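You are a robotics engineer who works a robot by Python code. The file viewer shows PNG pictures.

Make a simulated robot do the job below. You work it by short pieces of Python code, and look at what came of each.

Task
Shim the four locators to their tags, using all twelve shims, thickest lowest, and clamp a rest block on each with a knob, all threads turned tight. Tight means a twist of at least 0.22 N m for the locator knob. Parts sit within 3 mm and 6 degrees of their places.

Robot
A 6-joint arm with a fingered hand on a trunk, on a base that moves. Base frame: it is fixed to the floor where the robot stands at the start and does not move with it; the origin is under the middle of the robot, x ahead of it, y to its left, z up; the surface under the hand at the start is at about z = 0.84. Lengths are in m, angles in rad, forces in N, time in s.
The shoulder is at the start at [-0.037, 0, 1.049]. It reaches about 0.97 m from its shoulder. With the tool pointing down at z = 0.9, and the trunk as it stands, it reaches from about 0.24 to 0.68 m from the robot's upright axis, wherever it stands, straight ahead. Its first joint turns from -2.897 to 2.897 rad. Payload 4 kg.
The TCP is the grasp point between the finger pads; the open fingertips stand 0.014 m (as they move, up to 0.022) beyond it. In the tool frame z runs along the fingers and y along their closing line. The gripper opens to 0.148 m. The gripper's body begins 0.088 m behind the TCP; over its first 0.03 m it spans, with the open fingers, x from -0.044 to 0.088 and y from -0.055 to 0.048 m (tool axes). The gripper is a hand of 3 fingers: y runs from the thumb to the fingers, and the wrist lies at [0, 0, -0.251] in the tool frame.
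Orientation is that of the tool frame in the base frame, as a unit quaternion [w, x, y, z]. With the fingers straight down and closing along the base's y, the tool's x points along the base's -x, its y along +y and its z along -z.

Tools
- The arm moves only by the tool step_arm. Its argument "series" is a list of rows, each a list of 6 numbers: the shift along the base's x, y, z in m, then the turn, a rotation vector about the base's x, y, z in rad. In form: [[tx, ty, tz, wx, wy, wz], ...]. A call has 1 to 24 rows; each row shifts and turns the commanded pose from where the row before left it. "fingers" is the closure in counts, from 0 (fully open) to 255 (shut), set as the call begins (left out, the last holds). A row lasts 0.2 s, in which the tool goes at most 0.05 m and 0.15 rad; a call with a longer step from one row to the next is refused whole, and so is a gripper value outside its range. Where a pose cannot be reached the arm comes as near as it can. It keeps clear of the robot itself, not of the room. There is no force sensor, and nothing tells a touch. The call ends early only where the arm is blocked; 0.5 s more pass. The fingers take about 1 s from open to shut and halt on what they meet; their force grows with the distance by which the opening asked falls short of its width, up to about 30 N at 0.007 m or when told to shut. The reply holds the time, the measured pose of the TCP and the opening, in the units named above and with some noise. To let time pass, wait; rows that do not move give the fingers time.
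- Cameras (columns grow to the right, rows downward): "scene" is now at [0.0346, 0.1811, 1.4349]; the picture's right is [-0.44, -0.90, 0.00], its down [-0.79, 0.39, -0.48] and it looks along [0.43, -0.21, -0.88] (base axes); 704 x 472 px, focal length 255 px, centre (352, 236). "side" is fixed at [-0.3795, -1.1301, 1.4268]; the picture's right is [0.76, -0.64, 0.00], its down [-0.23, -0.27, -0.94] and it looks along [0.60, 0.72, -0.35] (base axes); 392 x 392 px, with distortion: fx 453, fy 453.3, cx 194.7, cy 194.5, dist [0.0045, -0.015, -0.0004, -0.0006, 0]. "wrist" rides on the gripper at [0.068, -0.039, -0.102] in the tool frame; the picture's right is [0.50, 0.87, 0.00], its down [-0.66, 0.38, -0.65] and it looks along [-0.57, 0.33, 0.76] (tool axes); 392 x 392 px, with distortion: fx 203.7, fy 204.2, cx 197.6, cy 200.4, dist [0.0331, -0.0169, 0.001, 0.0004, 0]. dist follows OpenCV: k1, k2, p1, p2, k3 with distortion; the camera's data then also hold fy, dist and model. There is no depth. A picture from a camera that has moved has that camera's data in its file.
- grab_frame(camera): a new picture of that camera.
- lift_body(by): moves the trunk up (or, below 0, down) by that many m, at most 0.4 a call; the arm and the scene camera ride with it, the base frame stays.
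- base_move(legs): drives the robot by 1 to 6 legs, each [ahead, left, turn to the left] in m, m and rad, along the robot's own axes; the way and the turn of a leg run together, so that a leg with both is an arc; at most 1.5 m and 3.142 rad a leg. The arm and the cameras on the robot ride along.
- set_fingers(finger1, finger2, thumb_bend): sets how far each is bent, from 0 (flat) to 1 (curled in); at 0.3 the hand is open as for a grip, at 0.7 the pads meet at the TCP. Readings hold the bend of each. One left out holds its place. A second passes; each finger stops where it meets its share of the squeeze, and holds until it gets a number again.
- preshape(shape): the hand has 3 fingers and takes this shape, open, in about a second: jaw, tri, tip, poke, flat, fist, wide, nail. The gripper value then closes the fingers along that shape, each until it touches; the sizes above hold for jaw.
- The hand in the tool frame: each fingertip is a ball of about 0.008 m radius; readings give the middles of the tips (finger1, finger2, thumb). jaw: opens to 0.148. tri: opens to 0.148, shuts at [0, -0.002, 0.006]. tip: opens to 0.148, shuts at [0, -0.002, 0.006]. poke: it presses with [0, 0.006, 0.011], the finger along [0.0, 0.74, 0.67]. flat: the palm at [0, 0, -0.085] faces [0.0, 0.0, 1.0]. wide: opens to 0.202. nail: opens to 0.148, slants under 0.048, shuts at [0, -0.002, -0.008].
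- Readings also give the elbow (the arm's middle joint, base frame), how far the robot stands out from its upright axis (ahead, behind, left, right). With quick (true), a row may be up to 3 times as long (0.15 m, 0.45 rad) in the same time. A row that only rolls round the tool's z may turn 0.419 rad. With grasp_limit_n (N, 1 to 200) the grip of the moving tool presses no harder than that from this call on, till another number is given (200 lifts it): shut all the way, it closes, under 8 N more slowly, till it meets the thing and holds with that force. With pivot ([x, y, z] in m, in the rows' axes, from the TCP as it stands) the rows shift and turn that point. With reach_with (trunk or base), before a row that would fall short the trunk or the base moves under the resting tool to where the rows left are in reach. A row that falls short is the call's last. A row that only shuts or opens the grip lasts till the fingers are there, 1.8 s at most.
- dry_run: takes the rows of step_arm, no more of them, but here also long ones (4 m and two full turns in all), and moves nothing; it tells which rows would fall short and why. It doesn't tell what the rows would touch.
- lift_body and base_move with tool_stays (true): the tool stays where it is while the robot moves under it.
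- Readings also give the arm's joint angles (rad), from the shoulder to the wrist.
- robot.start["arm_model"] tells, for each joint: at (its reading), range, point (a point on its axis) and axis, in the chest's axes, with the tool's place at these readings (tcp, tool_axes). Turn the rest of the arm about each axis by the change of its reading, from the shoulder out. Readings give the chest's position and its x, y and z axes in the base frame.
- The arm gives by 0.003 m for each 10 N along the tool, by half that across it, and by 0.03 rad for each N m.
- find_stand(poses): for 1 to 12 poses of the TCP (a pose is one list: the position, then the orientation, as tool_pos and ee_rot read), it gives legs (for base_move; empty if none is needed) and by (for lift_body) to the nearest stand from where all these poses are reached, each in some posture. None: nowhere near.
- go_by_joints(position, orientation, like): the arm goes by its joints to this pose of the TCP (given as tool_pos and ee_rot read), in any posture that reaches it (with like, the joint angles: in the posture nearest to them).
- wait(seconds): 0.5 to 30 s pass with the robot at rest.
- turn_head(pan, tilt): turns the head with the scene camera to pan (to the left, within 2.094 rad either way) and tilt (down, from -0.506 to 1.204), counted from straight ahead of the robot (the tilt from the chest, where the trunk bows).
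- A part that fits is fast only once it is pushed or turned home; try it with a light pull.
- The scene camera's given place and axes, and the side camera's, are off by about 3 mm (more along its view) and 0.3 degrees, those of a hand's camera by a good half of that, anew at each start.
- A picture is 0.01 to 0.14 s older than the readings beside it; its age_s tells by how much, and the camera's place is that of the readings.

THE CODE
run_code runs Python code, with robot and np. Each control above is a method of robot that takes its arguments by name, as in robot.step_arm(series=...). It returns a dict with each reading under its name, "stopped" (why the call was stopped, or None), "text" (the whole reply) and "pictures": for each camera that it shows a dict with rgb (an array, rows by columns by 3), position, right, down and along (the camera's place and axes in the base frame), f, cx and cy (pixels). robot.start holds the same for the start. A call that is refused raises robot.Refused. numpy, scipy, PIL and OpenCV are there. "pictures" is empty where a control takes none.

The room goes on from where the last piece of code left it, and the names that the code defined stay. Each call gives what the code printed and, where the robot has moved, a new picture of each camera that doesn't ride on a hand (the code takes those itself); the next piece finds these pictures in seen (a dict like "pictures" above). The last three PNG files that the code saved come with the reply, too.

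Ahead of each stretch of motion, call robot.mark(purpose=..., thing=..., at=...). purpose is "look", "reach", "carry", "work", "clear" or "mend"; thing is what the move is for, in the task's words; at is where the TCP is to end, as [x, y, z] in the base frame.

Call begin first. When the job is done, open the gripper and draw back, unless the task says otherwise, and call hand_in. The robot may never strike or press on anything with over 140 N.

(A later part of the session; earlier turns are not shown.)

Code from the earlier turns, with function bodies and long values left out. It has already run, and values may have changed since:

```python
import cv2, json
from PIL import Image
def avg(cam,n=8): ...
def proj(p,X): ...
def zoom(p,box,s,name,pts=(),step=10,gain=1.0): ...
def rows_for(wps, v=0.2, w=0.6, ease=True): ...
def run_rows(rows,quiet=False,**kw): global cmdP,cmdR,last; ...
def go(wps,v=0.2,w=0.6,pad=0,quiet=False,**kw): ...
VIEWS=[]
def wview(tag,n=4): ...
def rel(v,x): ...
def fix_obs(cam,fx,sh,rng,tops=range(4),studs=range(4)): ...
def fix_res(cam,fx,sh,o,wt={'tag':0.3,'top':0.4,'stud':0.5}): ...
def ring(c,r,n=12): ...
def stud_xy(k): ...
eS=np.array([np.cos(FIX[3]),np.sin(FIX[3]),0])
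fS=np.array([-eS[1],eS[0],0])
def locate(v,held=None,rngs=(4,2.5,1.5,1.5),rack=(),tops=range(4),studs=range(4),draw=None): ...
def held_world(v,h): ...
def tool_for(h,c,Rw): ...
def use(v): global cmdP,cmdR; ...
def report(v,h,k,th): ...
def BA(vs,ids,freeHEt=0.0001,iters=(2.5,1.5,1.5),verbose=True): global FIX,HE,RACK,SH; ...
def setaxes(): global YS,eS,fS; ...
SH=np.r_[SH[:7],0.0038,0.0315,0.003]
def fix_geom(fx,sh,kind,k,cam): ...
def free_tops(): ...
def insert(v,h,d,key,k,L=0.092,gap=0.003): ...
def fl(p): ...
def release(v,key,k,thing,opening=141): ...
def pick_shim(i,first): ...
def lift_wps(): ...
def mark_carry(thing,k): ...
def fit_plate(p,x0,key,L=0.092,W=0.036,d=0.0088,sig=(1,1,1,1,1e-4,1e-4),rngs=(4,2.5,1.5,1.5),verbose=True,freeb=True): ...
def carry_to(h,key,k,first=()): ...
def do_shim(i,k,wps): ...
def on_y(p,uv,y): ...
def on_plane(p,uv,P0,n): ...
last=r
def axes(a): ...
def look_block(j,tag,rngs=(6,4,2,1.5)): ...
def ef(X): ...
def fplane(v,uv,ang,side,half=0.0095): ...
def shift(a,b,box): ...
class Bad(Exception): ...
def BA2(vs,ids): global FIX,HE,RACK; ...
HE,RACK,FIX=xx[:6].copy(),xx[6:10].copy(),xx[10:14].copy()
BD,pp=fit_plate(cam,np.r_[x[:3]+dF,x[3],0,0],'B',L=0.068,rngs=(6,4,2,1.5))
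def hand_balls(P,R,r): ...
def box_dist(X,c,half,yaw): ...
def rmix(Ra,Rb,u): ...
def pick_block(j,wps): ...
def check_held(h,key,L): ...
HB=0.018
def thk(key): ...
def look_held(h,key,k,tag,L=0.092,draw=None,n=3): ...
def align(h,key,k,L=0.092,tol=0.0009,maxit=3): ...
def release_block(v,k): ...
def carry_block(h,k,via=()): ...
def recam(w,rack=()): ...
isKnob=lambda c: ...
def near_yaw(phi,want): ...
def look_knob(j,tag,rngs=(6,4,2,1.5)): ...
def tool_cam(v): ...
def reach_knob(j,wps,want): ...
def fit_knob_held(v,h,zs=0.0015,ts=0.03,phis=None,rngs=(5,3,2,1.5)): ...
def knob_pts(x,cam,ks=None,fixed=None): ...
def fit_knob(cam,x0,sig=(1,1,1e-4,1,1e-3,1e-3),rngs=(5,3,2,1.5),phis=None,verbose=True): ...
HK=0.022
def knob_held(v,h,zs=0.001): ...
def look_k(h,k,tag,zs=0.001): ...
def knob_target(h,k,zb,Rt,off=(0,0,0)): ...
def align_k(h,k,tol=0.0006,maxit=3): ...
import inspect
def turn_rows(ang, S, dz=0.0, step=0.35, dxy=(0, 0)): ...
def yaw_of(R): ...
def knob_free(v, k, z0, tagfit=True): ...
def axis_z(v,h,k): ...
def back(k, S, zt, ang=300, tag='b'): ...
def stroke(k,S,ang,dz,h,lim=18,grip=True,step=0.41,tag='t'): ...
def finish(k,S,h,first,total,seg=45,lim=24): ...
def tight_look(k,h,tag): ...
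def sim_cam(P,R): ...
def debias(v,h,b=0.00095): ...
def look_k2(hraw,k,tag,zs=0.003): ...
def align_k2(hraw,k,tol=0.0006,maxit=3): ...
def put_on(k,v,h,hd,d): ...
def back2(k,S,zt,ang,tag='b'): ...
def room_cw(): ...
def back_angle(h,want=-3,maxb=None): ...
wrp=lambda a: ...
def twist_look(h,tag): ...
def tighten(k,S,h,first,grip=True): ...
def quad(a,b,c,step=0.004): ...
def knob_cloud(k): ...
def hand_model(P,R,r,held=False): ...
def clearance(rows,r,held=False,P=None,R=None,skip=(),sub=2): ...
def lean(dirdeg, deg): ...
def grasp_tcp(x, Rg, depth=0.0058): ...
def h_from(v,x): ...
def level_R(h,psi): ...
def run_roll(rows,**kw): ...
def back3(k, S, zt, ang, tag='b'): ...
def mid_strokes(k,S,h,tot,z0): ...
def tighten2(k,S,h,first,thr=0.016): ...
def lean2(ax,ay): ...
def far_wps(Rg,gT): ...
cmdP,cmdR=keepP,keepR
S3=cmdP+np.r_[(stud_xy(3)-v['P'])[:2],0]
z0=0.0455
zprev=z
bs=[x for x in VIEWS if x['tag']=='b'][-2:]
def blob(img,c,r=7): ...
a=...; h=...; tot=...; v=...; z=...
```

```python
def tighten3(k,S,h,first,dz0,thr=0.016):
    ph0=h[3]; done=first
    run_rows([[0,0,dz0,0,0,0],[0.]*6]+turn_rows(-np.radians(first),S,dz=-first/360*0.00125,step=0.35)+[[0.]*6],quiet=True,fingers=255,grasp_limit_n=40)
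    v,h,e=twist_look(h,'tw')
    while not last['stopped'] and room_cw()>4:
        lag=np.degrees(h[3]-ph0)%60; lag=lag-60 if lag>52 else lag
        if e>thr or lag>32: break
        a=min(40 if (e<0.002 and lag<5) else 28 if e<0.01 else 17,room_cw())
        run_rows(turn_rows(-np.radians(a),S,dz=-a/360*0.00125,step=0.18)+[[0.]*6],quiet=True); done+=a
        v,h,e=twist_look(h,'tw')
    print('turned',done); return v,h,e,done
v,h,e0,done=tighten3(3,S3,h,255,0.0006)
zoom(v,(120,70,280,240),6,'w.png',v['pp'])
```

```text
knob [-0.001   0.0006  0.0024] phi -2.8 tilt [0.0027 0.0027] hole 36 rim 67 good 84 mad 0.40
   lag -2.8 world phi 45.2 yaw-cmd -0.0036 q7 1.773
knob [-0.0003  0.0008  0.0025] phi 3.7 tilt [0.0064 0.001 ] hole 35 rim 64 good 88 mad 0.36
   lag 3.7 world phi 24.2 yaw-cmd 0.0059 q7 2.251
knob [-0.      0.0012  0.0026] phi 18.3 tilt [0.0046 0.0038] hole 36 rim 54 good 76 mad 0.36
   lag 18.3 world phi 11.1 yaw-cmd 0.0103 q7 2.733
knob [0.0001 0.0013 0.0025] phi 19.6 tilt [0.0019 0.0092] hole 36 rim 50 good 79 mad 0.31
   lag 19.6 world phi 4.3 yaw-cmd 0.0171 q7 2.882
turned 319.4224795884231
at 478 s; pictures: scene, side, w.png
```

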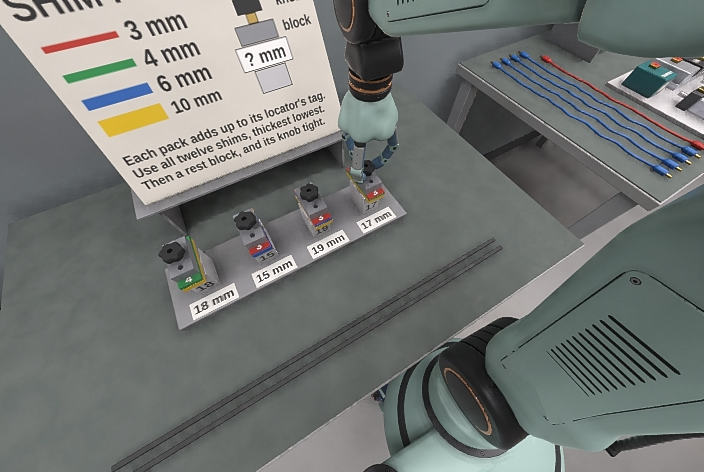

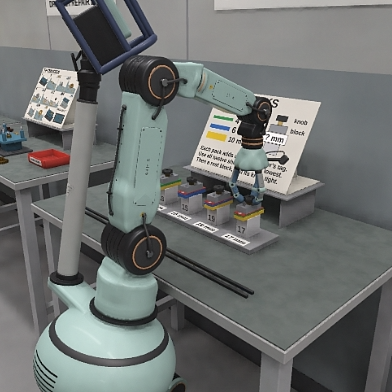

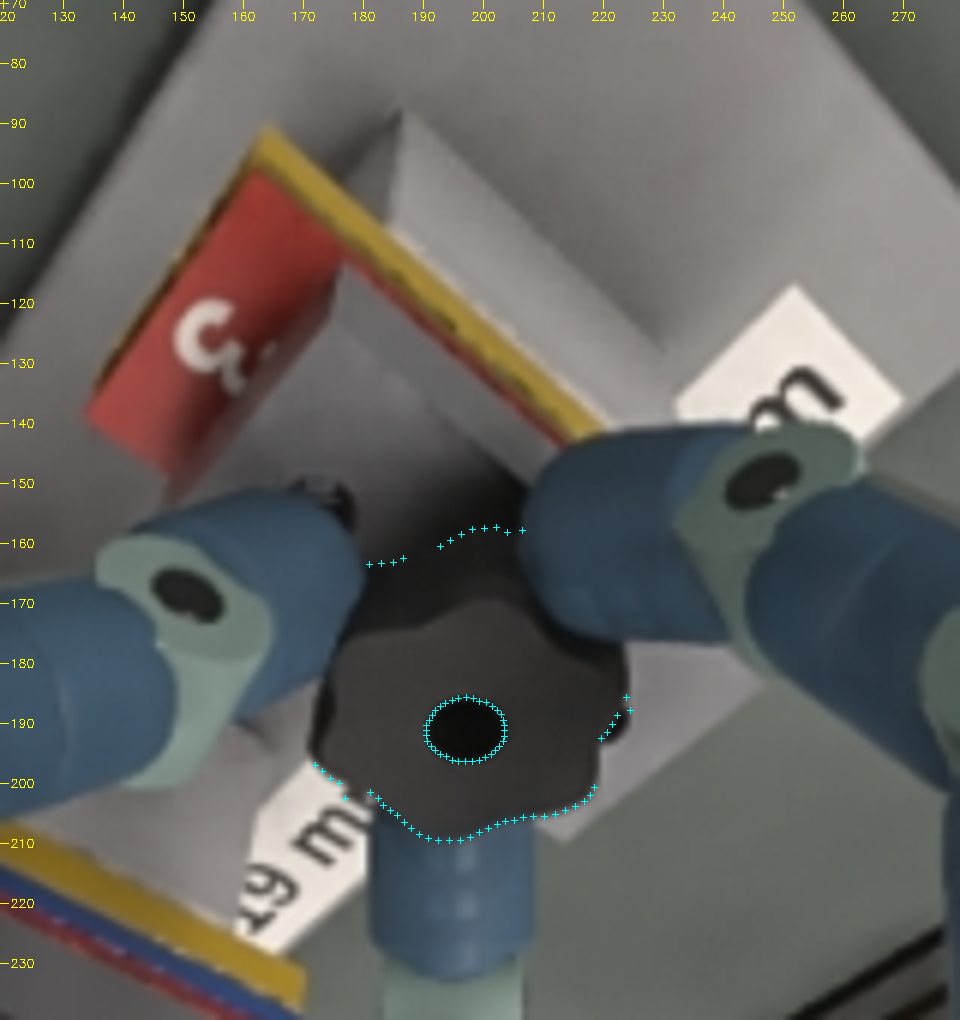

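```python
robot.mark(purpose='clear',thing='knob on the 17 mm locator',at=fl(cmdP))
run_rows([[0.]*6],quiet=True,fingers=150)
v,h,e=twist_look(h,'rel3'); print('spring back',e0-e,'-> N m',(e0-e)/0.03)
locate(v,(h,0.036,HK),tops=[],studs=[]); print('axis z',axis_z(v,h,3)); print(yaw_of(cmdR),last['joint angles'])
for tgt in ([0.52,-0.40,1.07],[0.50,-0.42,1.06],[0.51,-0.38,1.08]):
    rows=rows_for([(cmdP+[0,0,0.04],cmdR,0.12),(np.array(tgt),cmdR,0.2)])
    print(robot.dry_run(series=rows)['text'].split('\n')[0][:150],clearance(rows,0.04))
```

```text
knob [0.0001 0.0004 0.0022] phi 21.3 tilt [0.002  0.0065] hole 36 rim 67 good 95 mad 0.30
   lag 21.3 world phi 5.0 yaw-cmd -0.0027 q7 2.906
spring back 0.01978579489351162 -> N m 0.6595264964503874
locate dn [-1.3046 -0.0551 -0.0232 -0.0956  0.0018 -0.1072] [('tag', 2, 12), ('tag', 3, 19)] mad 0.23
axis z (np.float64(0.04054740684935432), np.float64(3.179902463631096e-05))
1.8111659628672059 [0.0, -0.162, 0.0, 1.913, -0.005, 1.175, 2.906]
every row is in reach {'shelf': (0.0706, 0, 'finger'), 'sign': (0.0869, 0, 'finger'), 'legs': (0.0912, 0, 'finger'), 'wall': (0.306, 0, 'cam'), 'loc': (0.0195, 0, 'finger'), 'knobs': (0.0331, 0, 'finger'), 'bench': (0.1309, 0)}
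every row is in reach {'shelf': (0.0712, 0, 'finger'), 'sign': (0.0873, 0, 'finger'), 'legs': (0.0917, 0, 'finger'), 'wall': (0.306, 0, 'cam'), 'loc': (0.0205, 0, 'finger'), 'knobs': (0.0333, 0, 'finger'), 'bench': (0.1318, 0)}
every row is in reach {'shelf': (0.0703, 0, 'finger'), 'sign': (0.0866, 0, 'finger'), 'legs': (0.0909, 0, 'finger'), 'wall': (0.306, 0, 'cam'), 'loc': (0.019, 0, 'finger'), 'knobs': (0.0329, 0, 'finger'), 'bench': (0.1303, 0)}
at 480 s; pictures: scene, side
```

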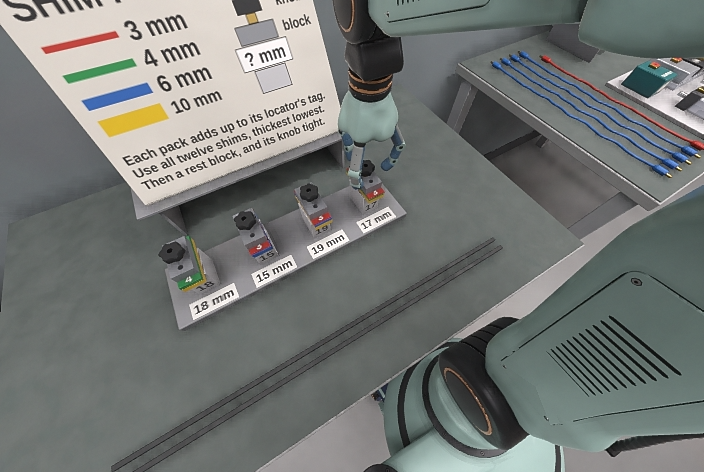

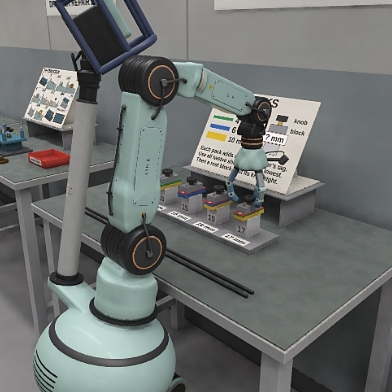

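```python
tgt=np.array([0.52,-0.41,1.07])
robot.mark(purpose='clear',thing='draw back from the finished fixture',at=fl(tgt))
go([(cmdP+[0,0,0.04],cmdR,0.13),(tgt,cmdR,0.2)],pad=1,fingers=0)
v=wview('final',6); zoom(v,(0,0,392,330),3,'w.png',step=20,gain=1.2)
ps=avg('scene',6); zoom(ps,(150,140,420,340),4.5,'s.png',step=20)
pd=avg('side',8); zoom(pd,(140,160,290,260),8,'c.png')
```

```text
t 481.1 p [ 0.5194 -0.4096  1.0693] rv [-0.0023 -0.0023  1.8062] w 0.1473 stop None | err [-0.6  0.4 -0.7] 
   tips [[0.0717, 0.0409, 0.0049], [-0.0712, 0.0407, 0.0055], [0.0001, -0.0826, 0.0062]] q [0.351, -0.157, 0.0, 1.634, 0.075, 1.459, 2.553]
at 481 s; pictures: scene, side, w.png, s.png, c.png
```

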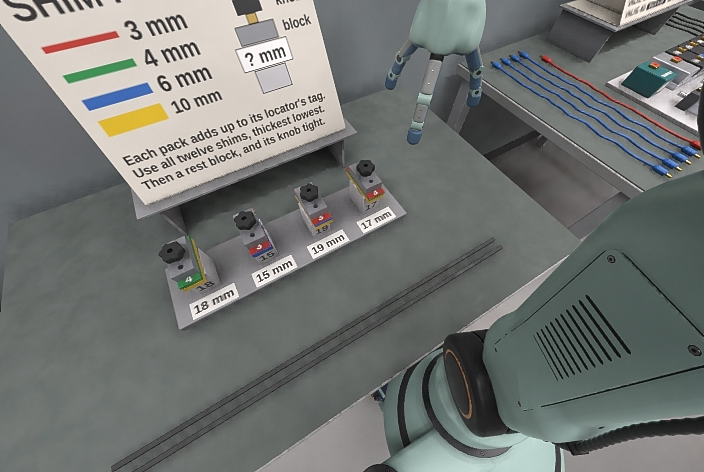

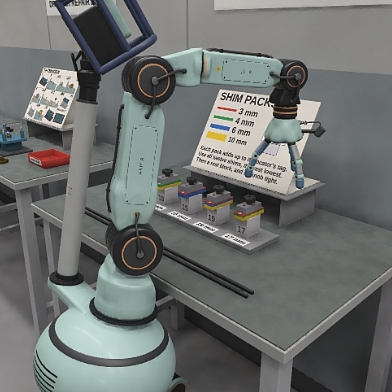

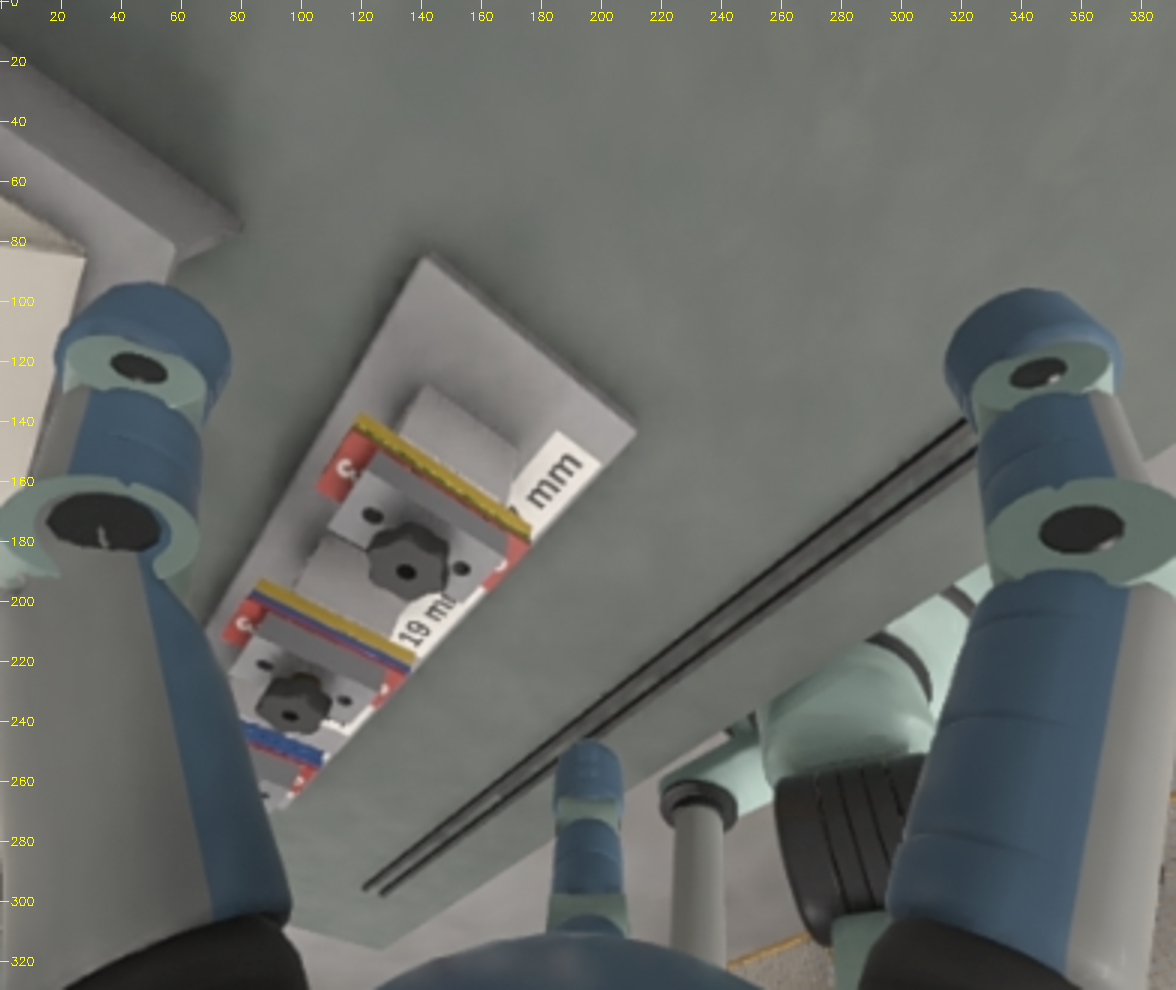

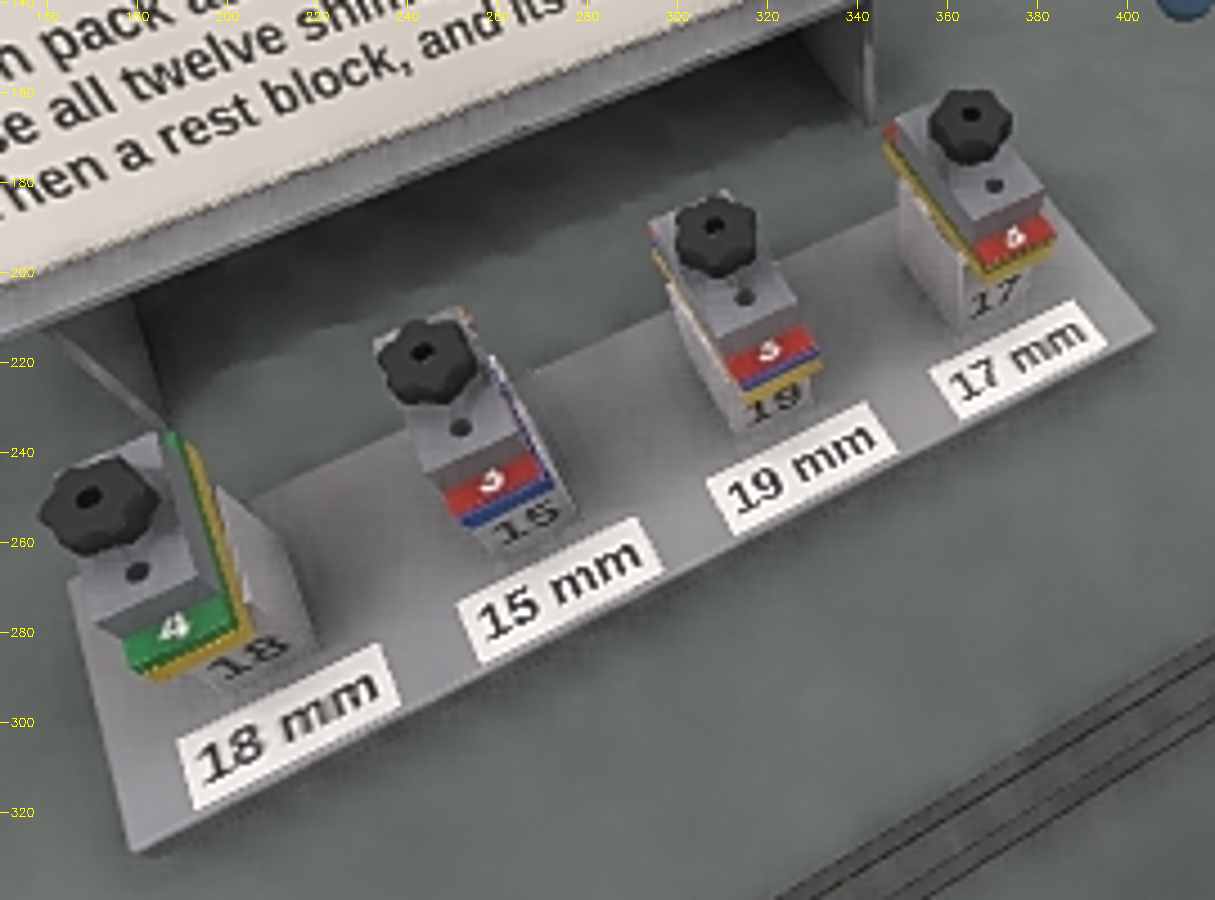

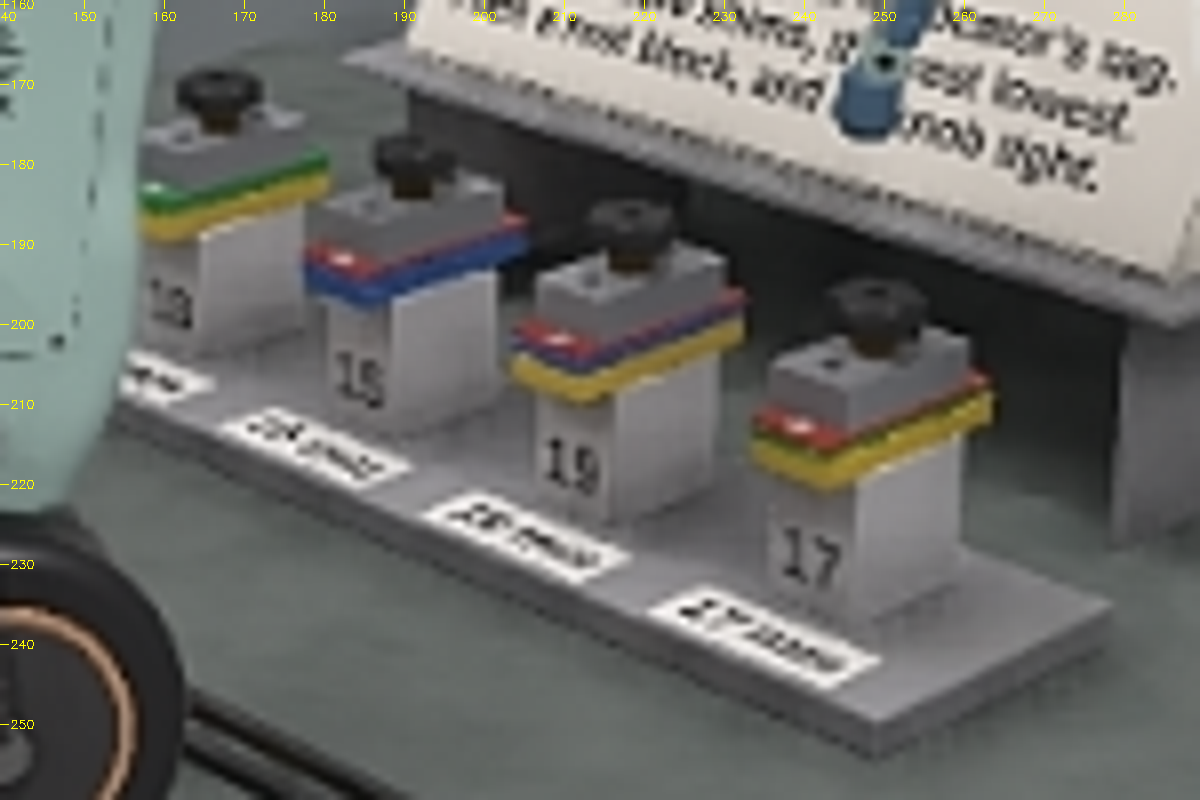

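```python
print(SH)
ims=[]
for k,tag in ((0,'tt0c'),(1,'rel1c'),(2,'rel2'),(3,'rel3')):
    w=[x for x in VIEWS if x['tag']==tag][-1]; cam=w['cam']
    X,N,Tn=fix_geom(FIX,np.zeros_like(SH),'top',k,cam)
    c=stud_xy(k); holes=[c+eS*s*0.021+[0,0,HB] for s in (1,-1)]
    ims.append(zoom(w,(110,60,290,220),3.3,None,list(proj(cam,X))[::2],step=40,gain=1.2))
Image.fromarray(np.vstack([np.hstack(ims[:2]),np.hstack(ims[2:])])).save('c.png')
```

```text
[-0.055   0.0323  0.0852 -0.0767  0.0599  0.0392  0.0036  0.0038  0.0315  0.003 ]
at 481 s; pictures: c.png
```

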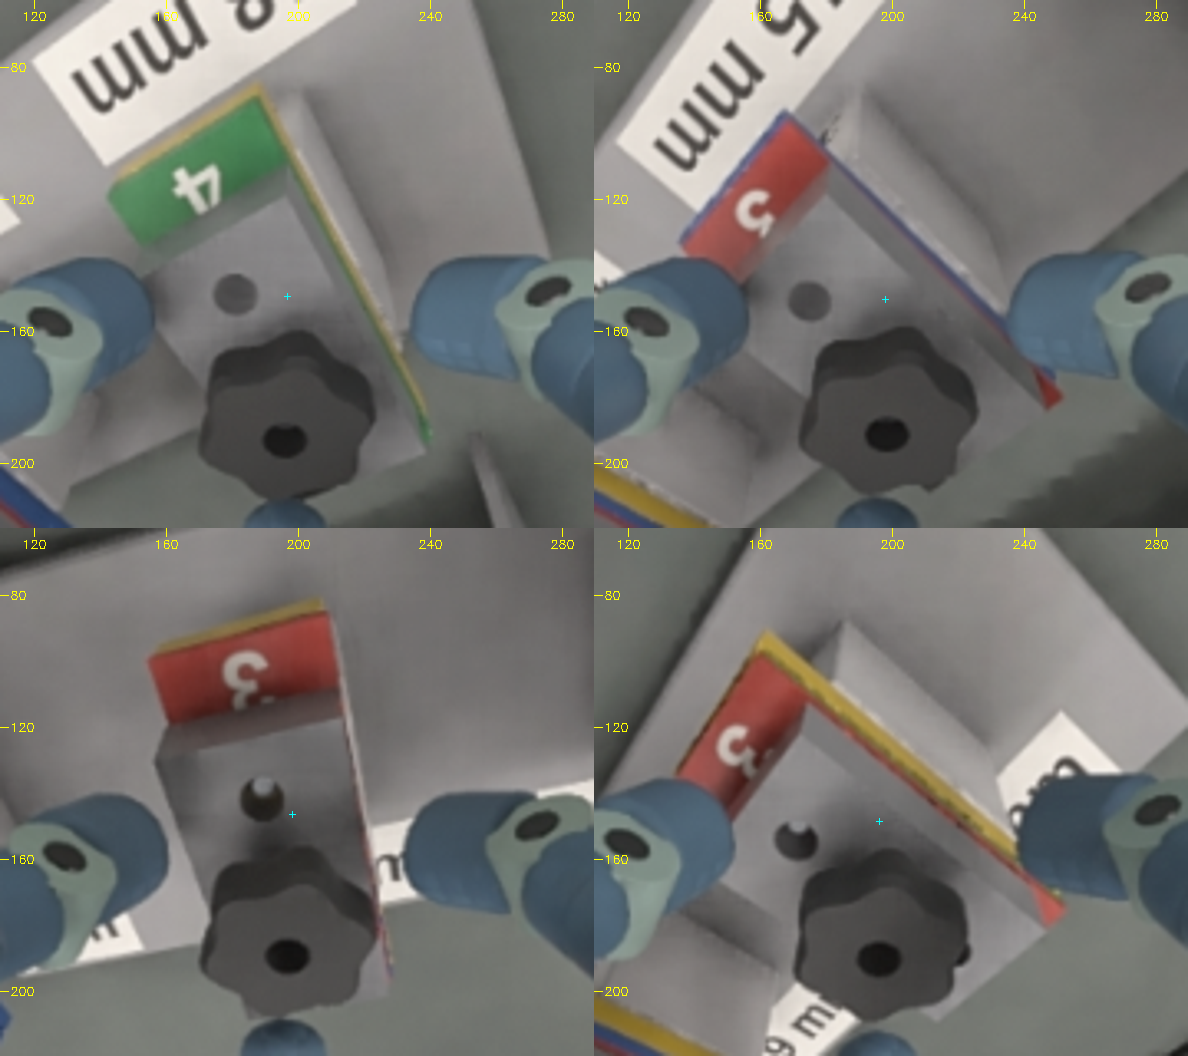

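```python
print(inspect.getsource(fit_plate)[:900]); print(BD if 'BD' in globals() else None)
def outline(c,L,W,n=9):
    s=np.linspace(-0.5,0.5,n); return np.concatenate([c+np.outer(s*L,eS)+fS*W*b for b in (0.5,-0.5)]+[c+np.outer(s[::2]*W,fS)+eS*L*b for b in (0.5,-0.5)])
ims=[]
for k,tag in ((0,'tt0c'),(1,'rel1c'),(2,'rel2'),(3,'rel3')):
    w=[x for x in VIEWS if x['tag']==tag][-1]; cam=w['cam']; c=stud_xy(k)
    X=np.r_[outline(c,0.090,0.036),outline(c+[0,0,HB],0.066,0.036)]
    ims.append(zoom(w,(110,60,290,220),3.3,None,list(proj(cam,X)),step=40,gain=1.2))
Image.fromarray(np.vstack([np.hstack(ims[:2]),np.hstack(ims[2:])])).save('c.png')
```

```text
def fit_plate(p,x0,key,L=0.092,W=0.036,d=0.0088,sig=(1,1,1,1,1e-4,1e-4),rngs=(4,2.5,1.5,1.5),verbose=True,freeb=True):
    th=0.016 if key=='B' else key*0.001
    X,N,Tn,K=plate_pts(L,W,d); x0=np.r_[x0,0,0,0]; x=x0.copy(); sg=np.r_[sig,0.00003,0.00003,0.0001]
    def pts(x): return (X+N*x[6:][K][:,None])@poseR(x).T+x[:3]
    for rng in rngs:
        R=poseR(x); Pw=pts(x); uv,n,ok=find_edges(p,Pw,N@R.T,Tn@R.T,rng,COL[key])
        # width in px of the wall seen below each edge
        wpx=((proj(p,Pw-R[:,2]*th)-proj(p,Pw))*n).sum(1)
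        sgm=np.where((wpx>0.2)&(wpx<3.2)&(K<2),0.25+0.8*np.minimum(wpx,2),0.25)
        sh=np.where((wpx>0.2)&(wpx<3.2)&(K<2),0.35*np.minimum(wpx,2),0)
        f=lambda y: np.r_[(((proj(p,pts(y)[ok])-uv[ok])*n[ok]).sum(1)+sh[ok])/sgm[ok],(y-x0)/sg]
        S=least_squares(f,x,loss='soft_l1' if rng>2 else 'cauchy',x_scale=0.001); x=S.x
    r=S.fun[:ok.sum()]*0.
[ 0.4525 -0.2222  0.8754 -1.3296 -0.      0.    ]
at 481 s; pictures: c.png
```

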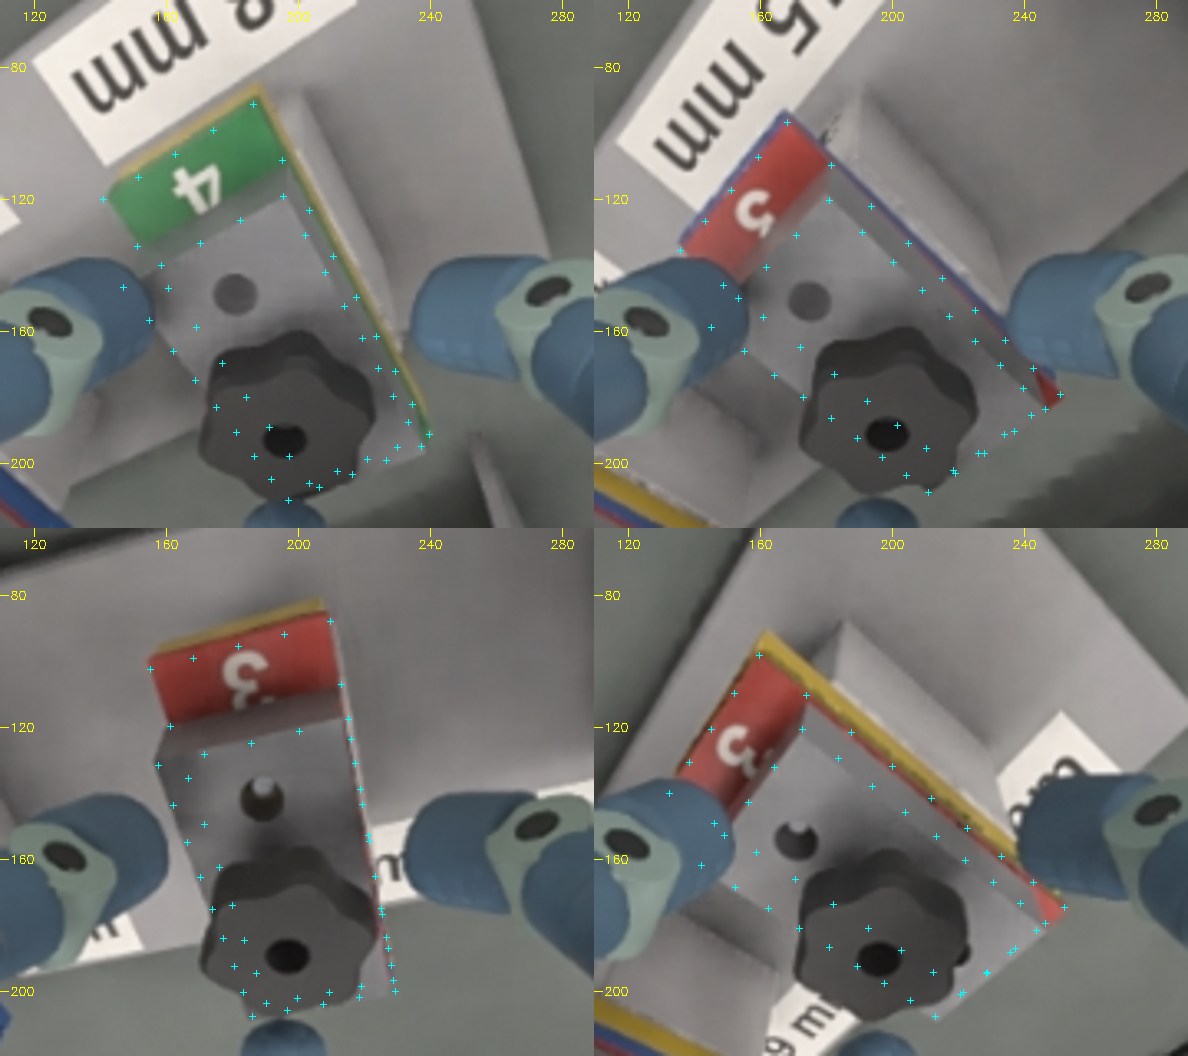

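Request:
hand_in()

```text
Handed in.
```

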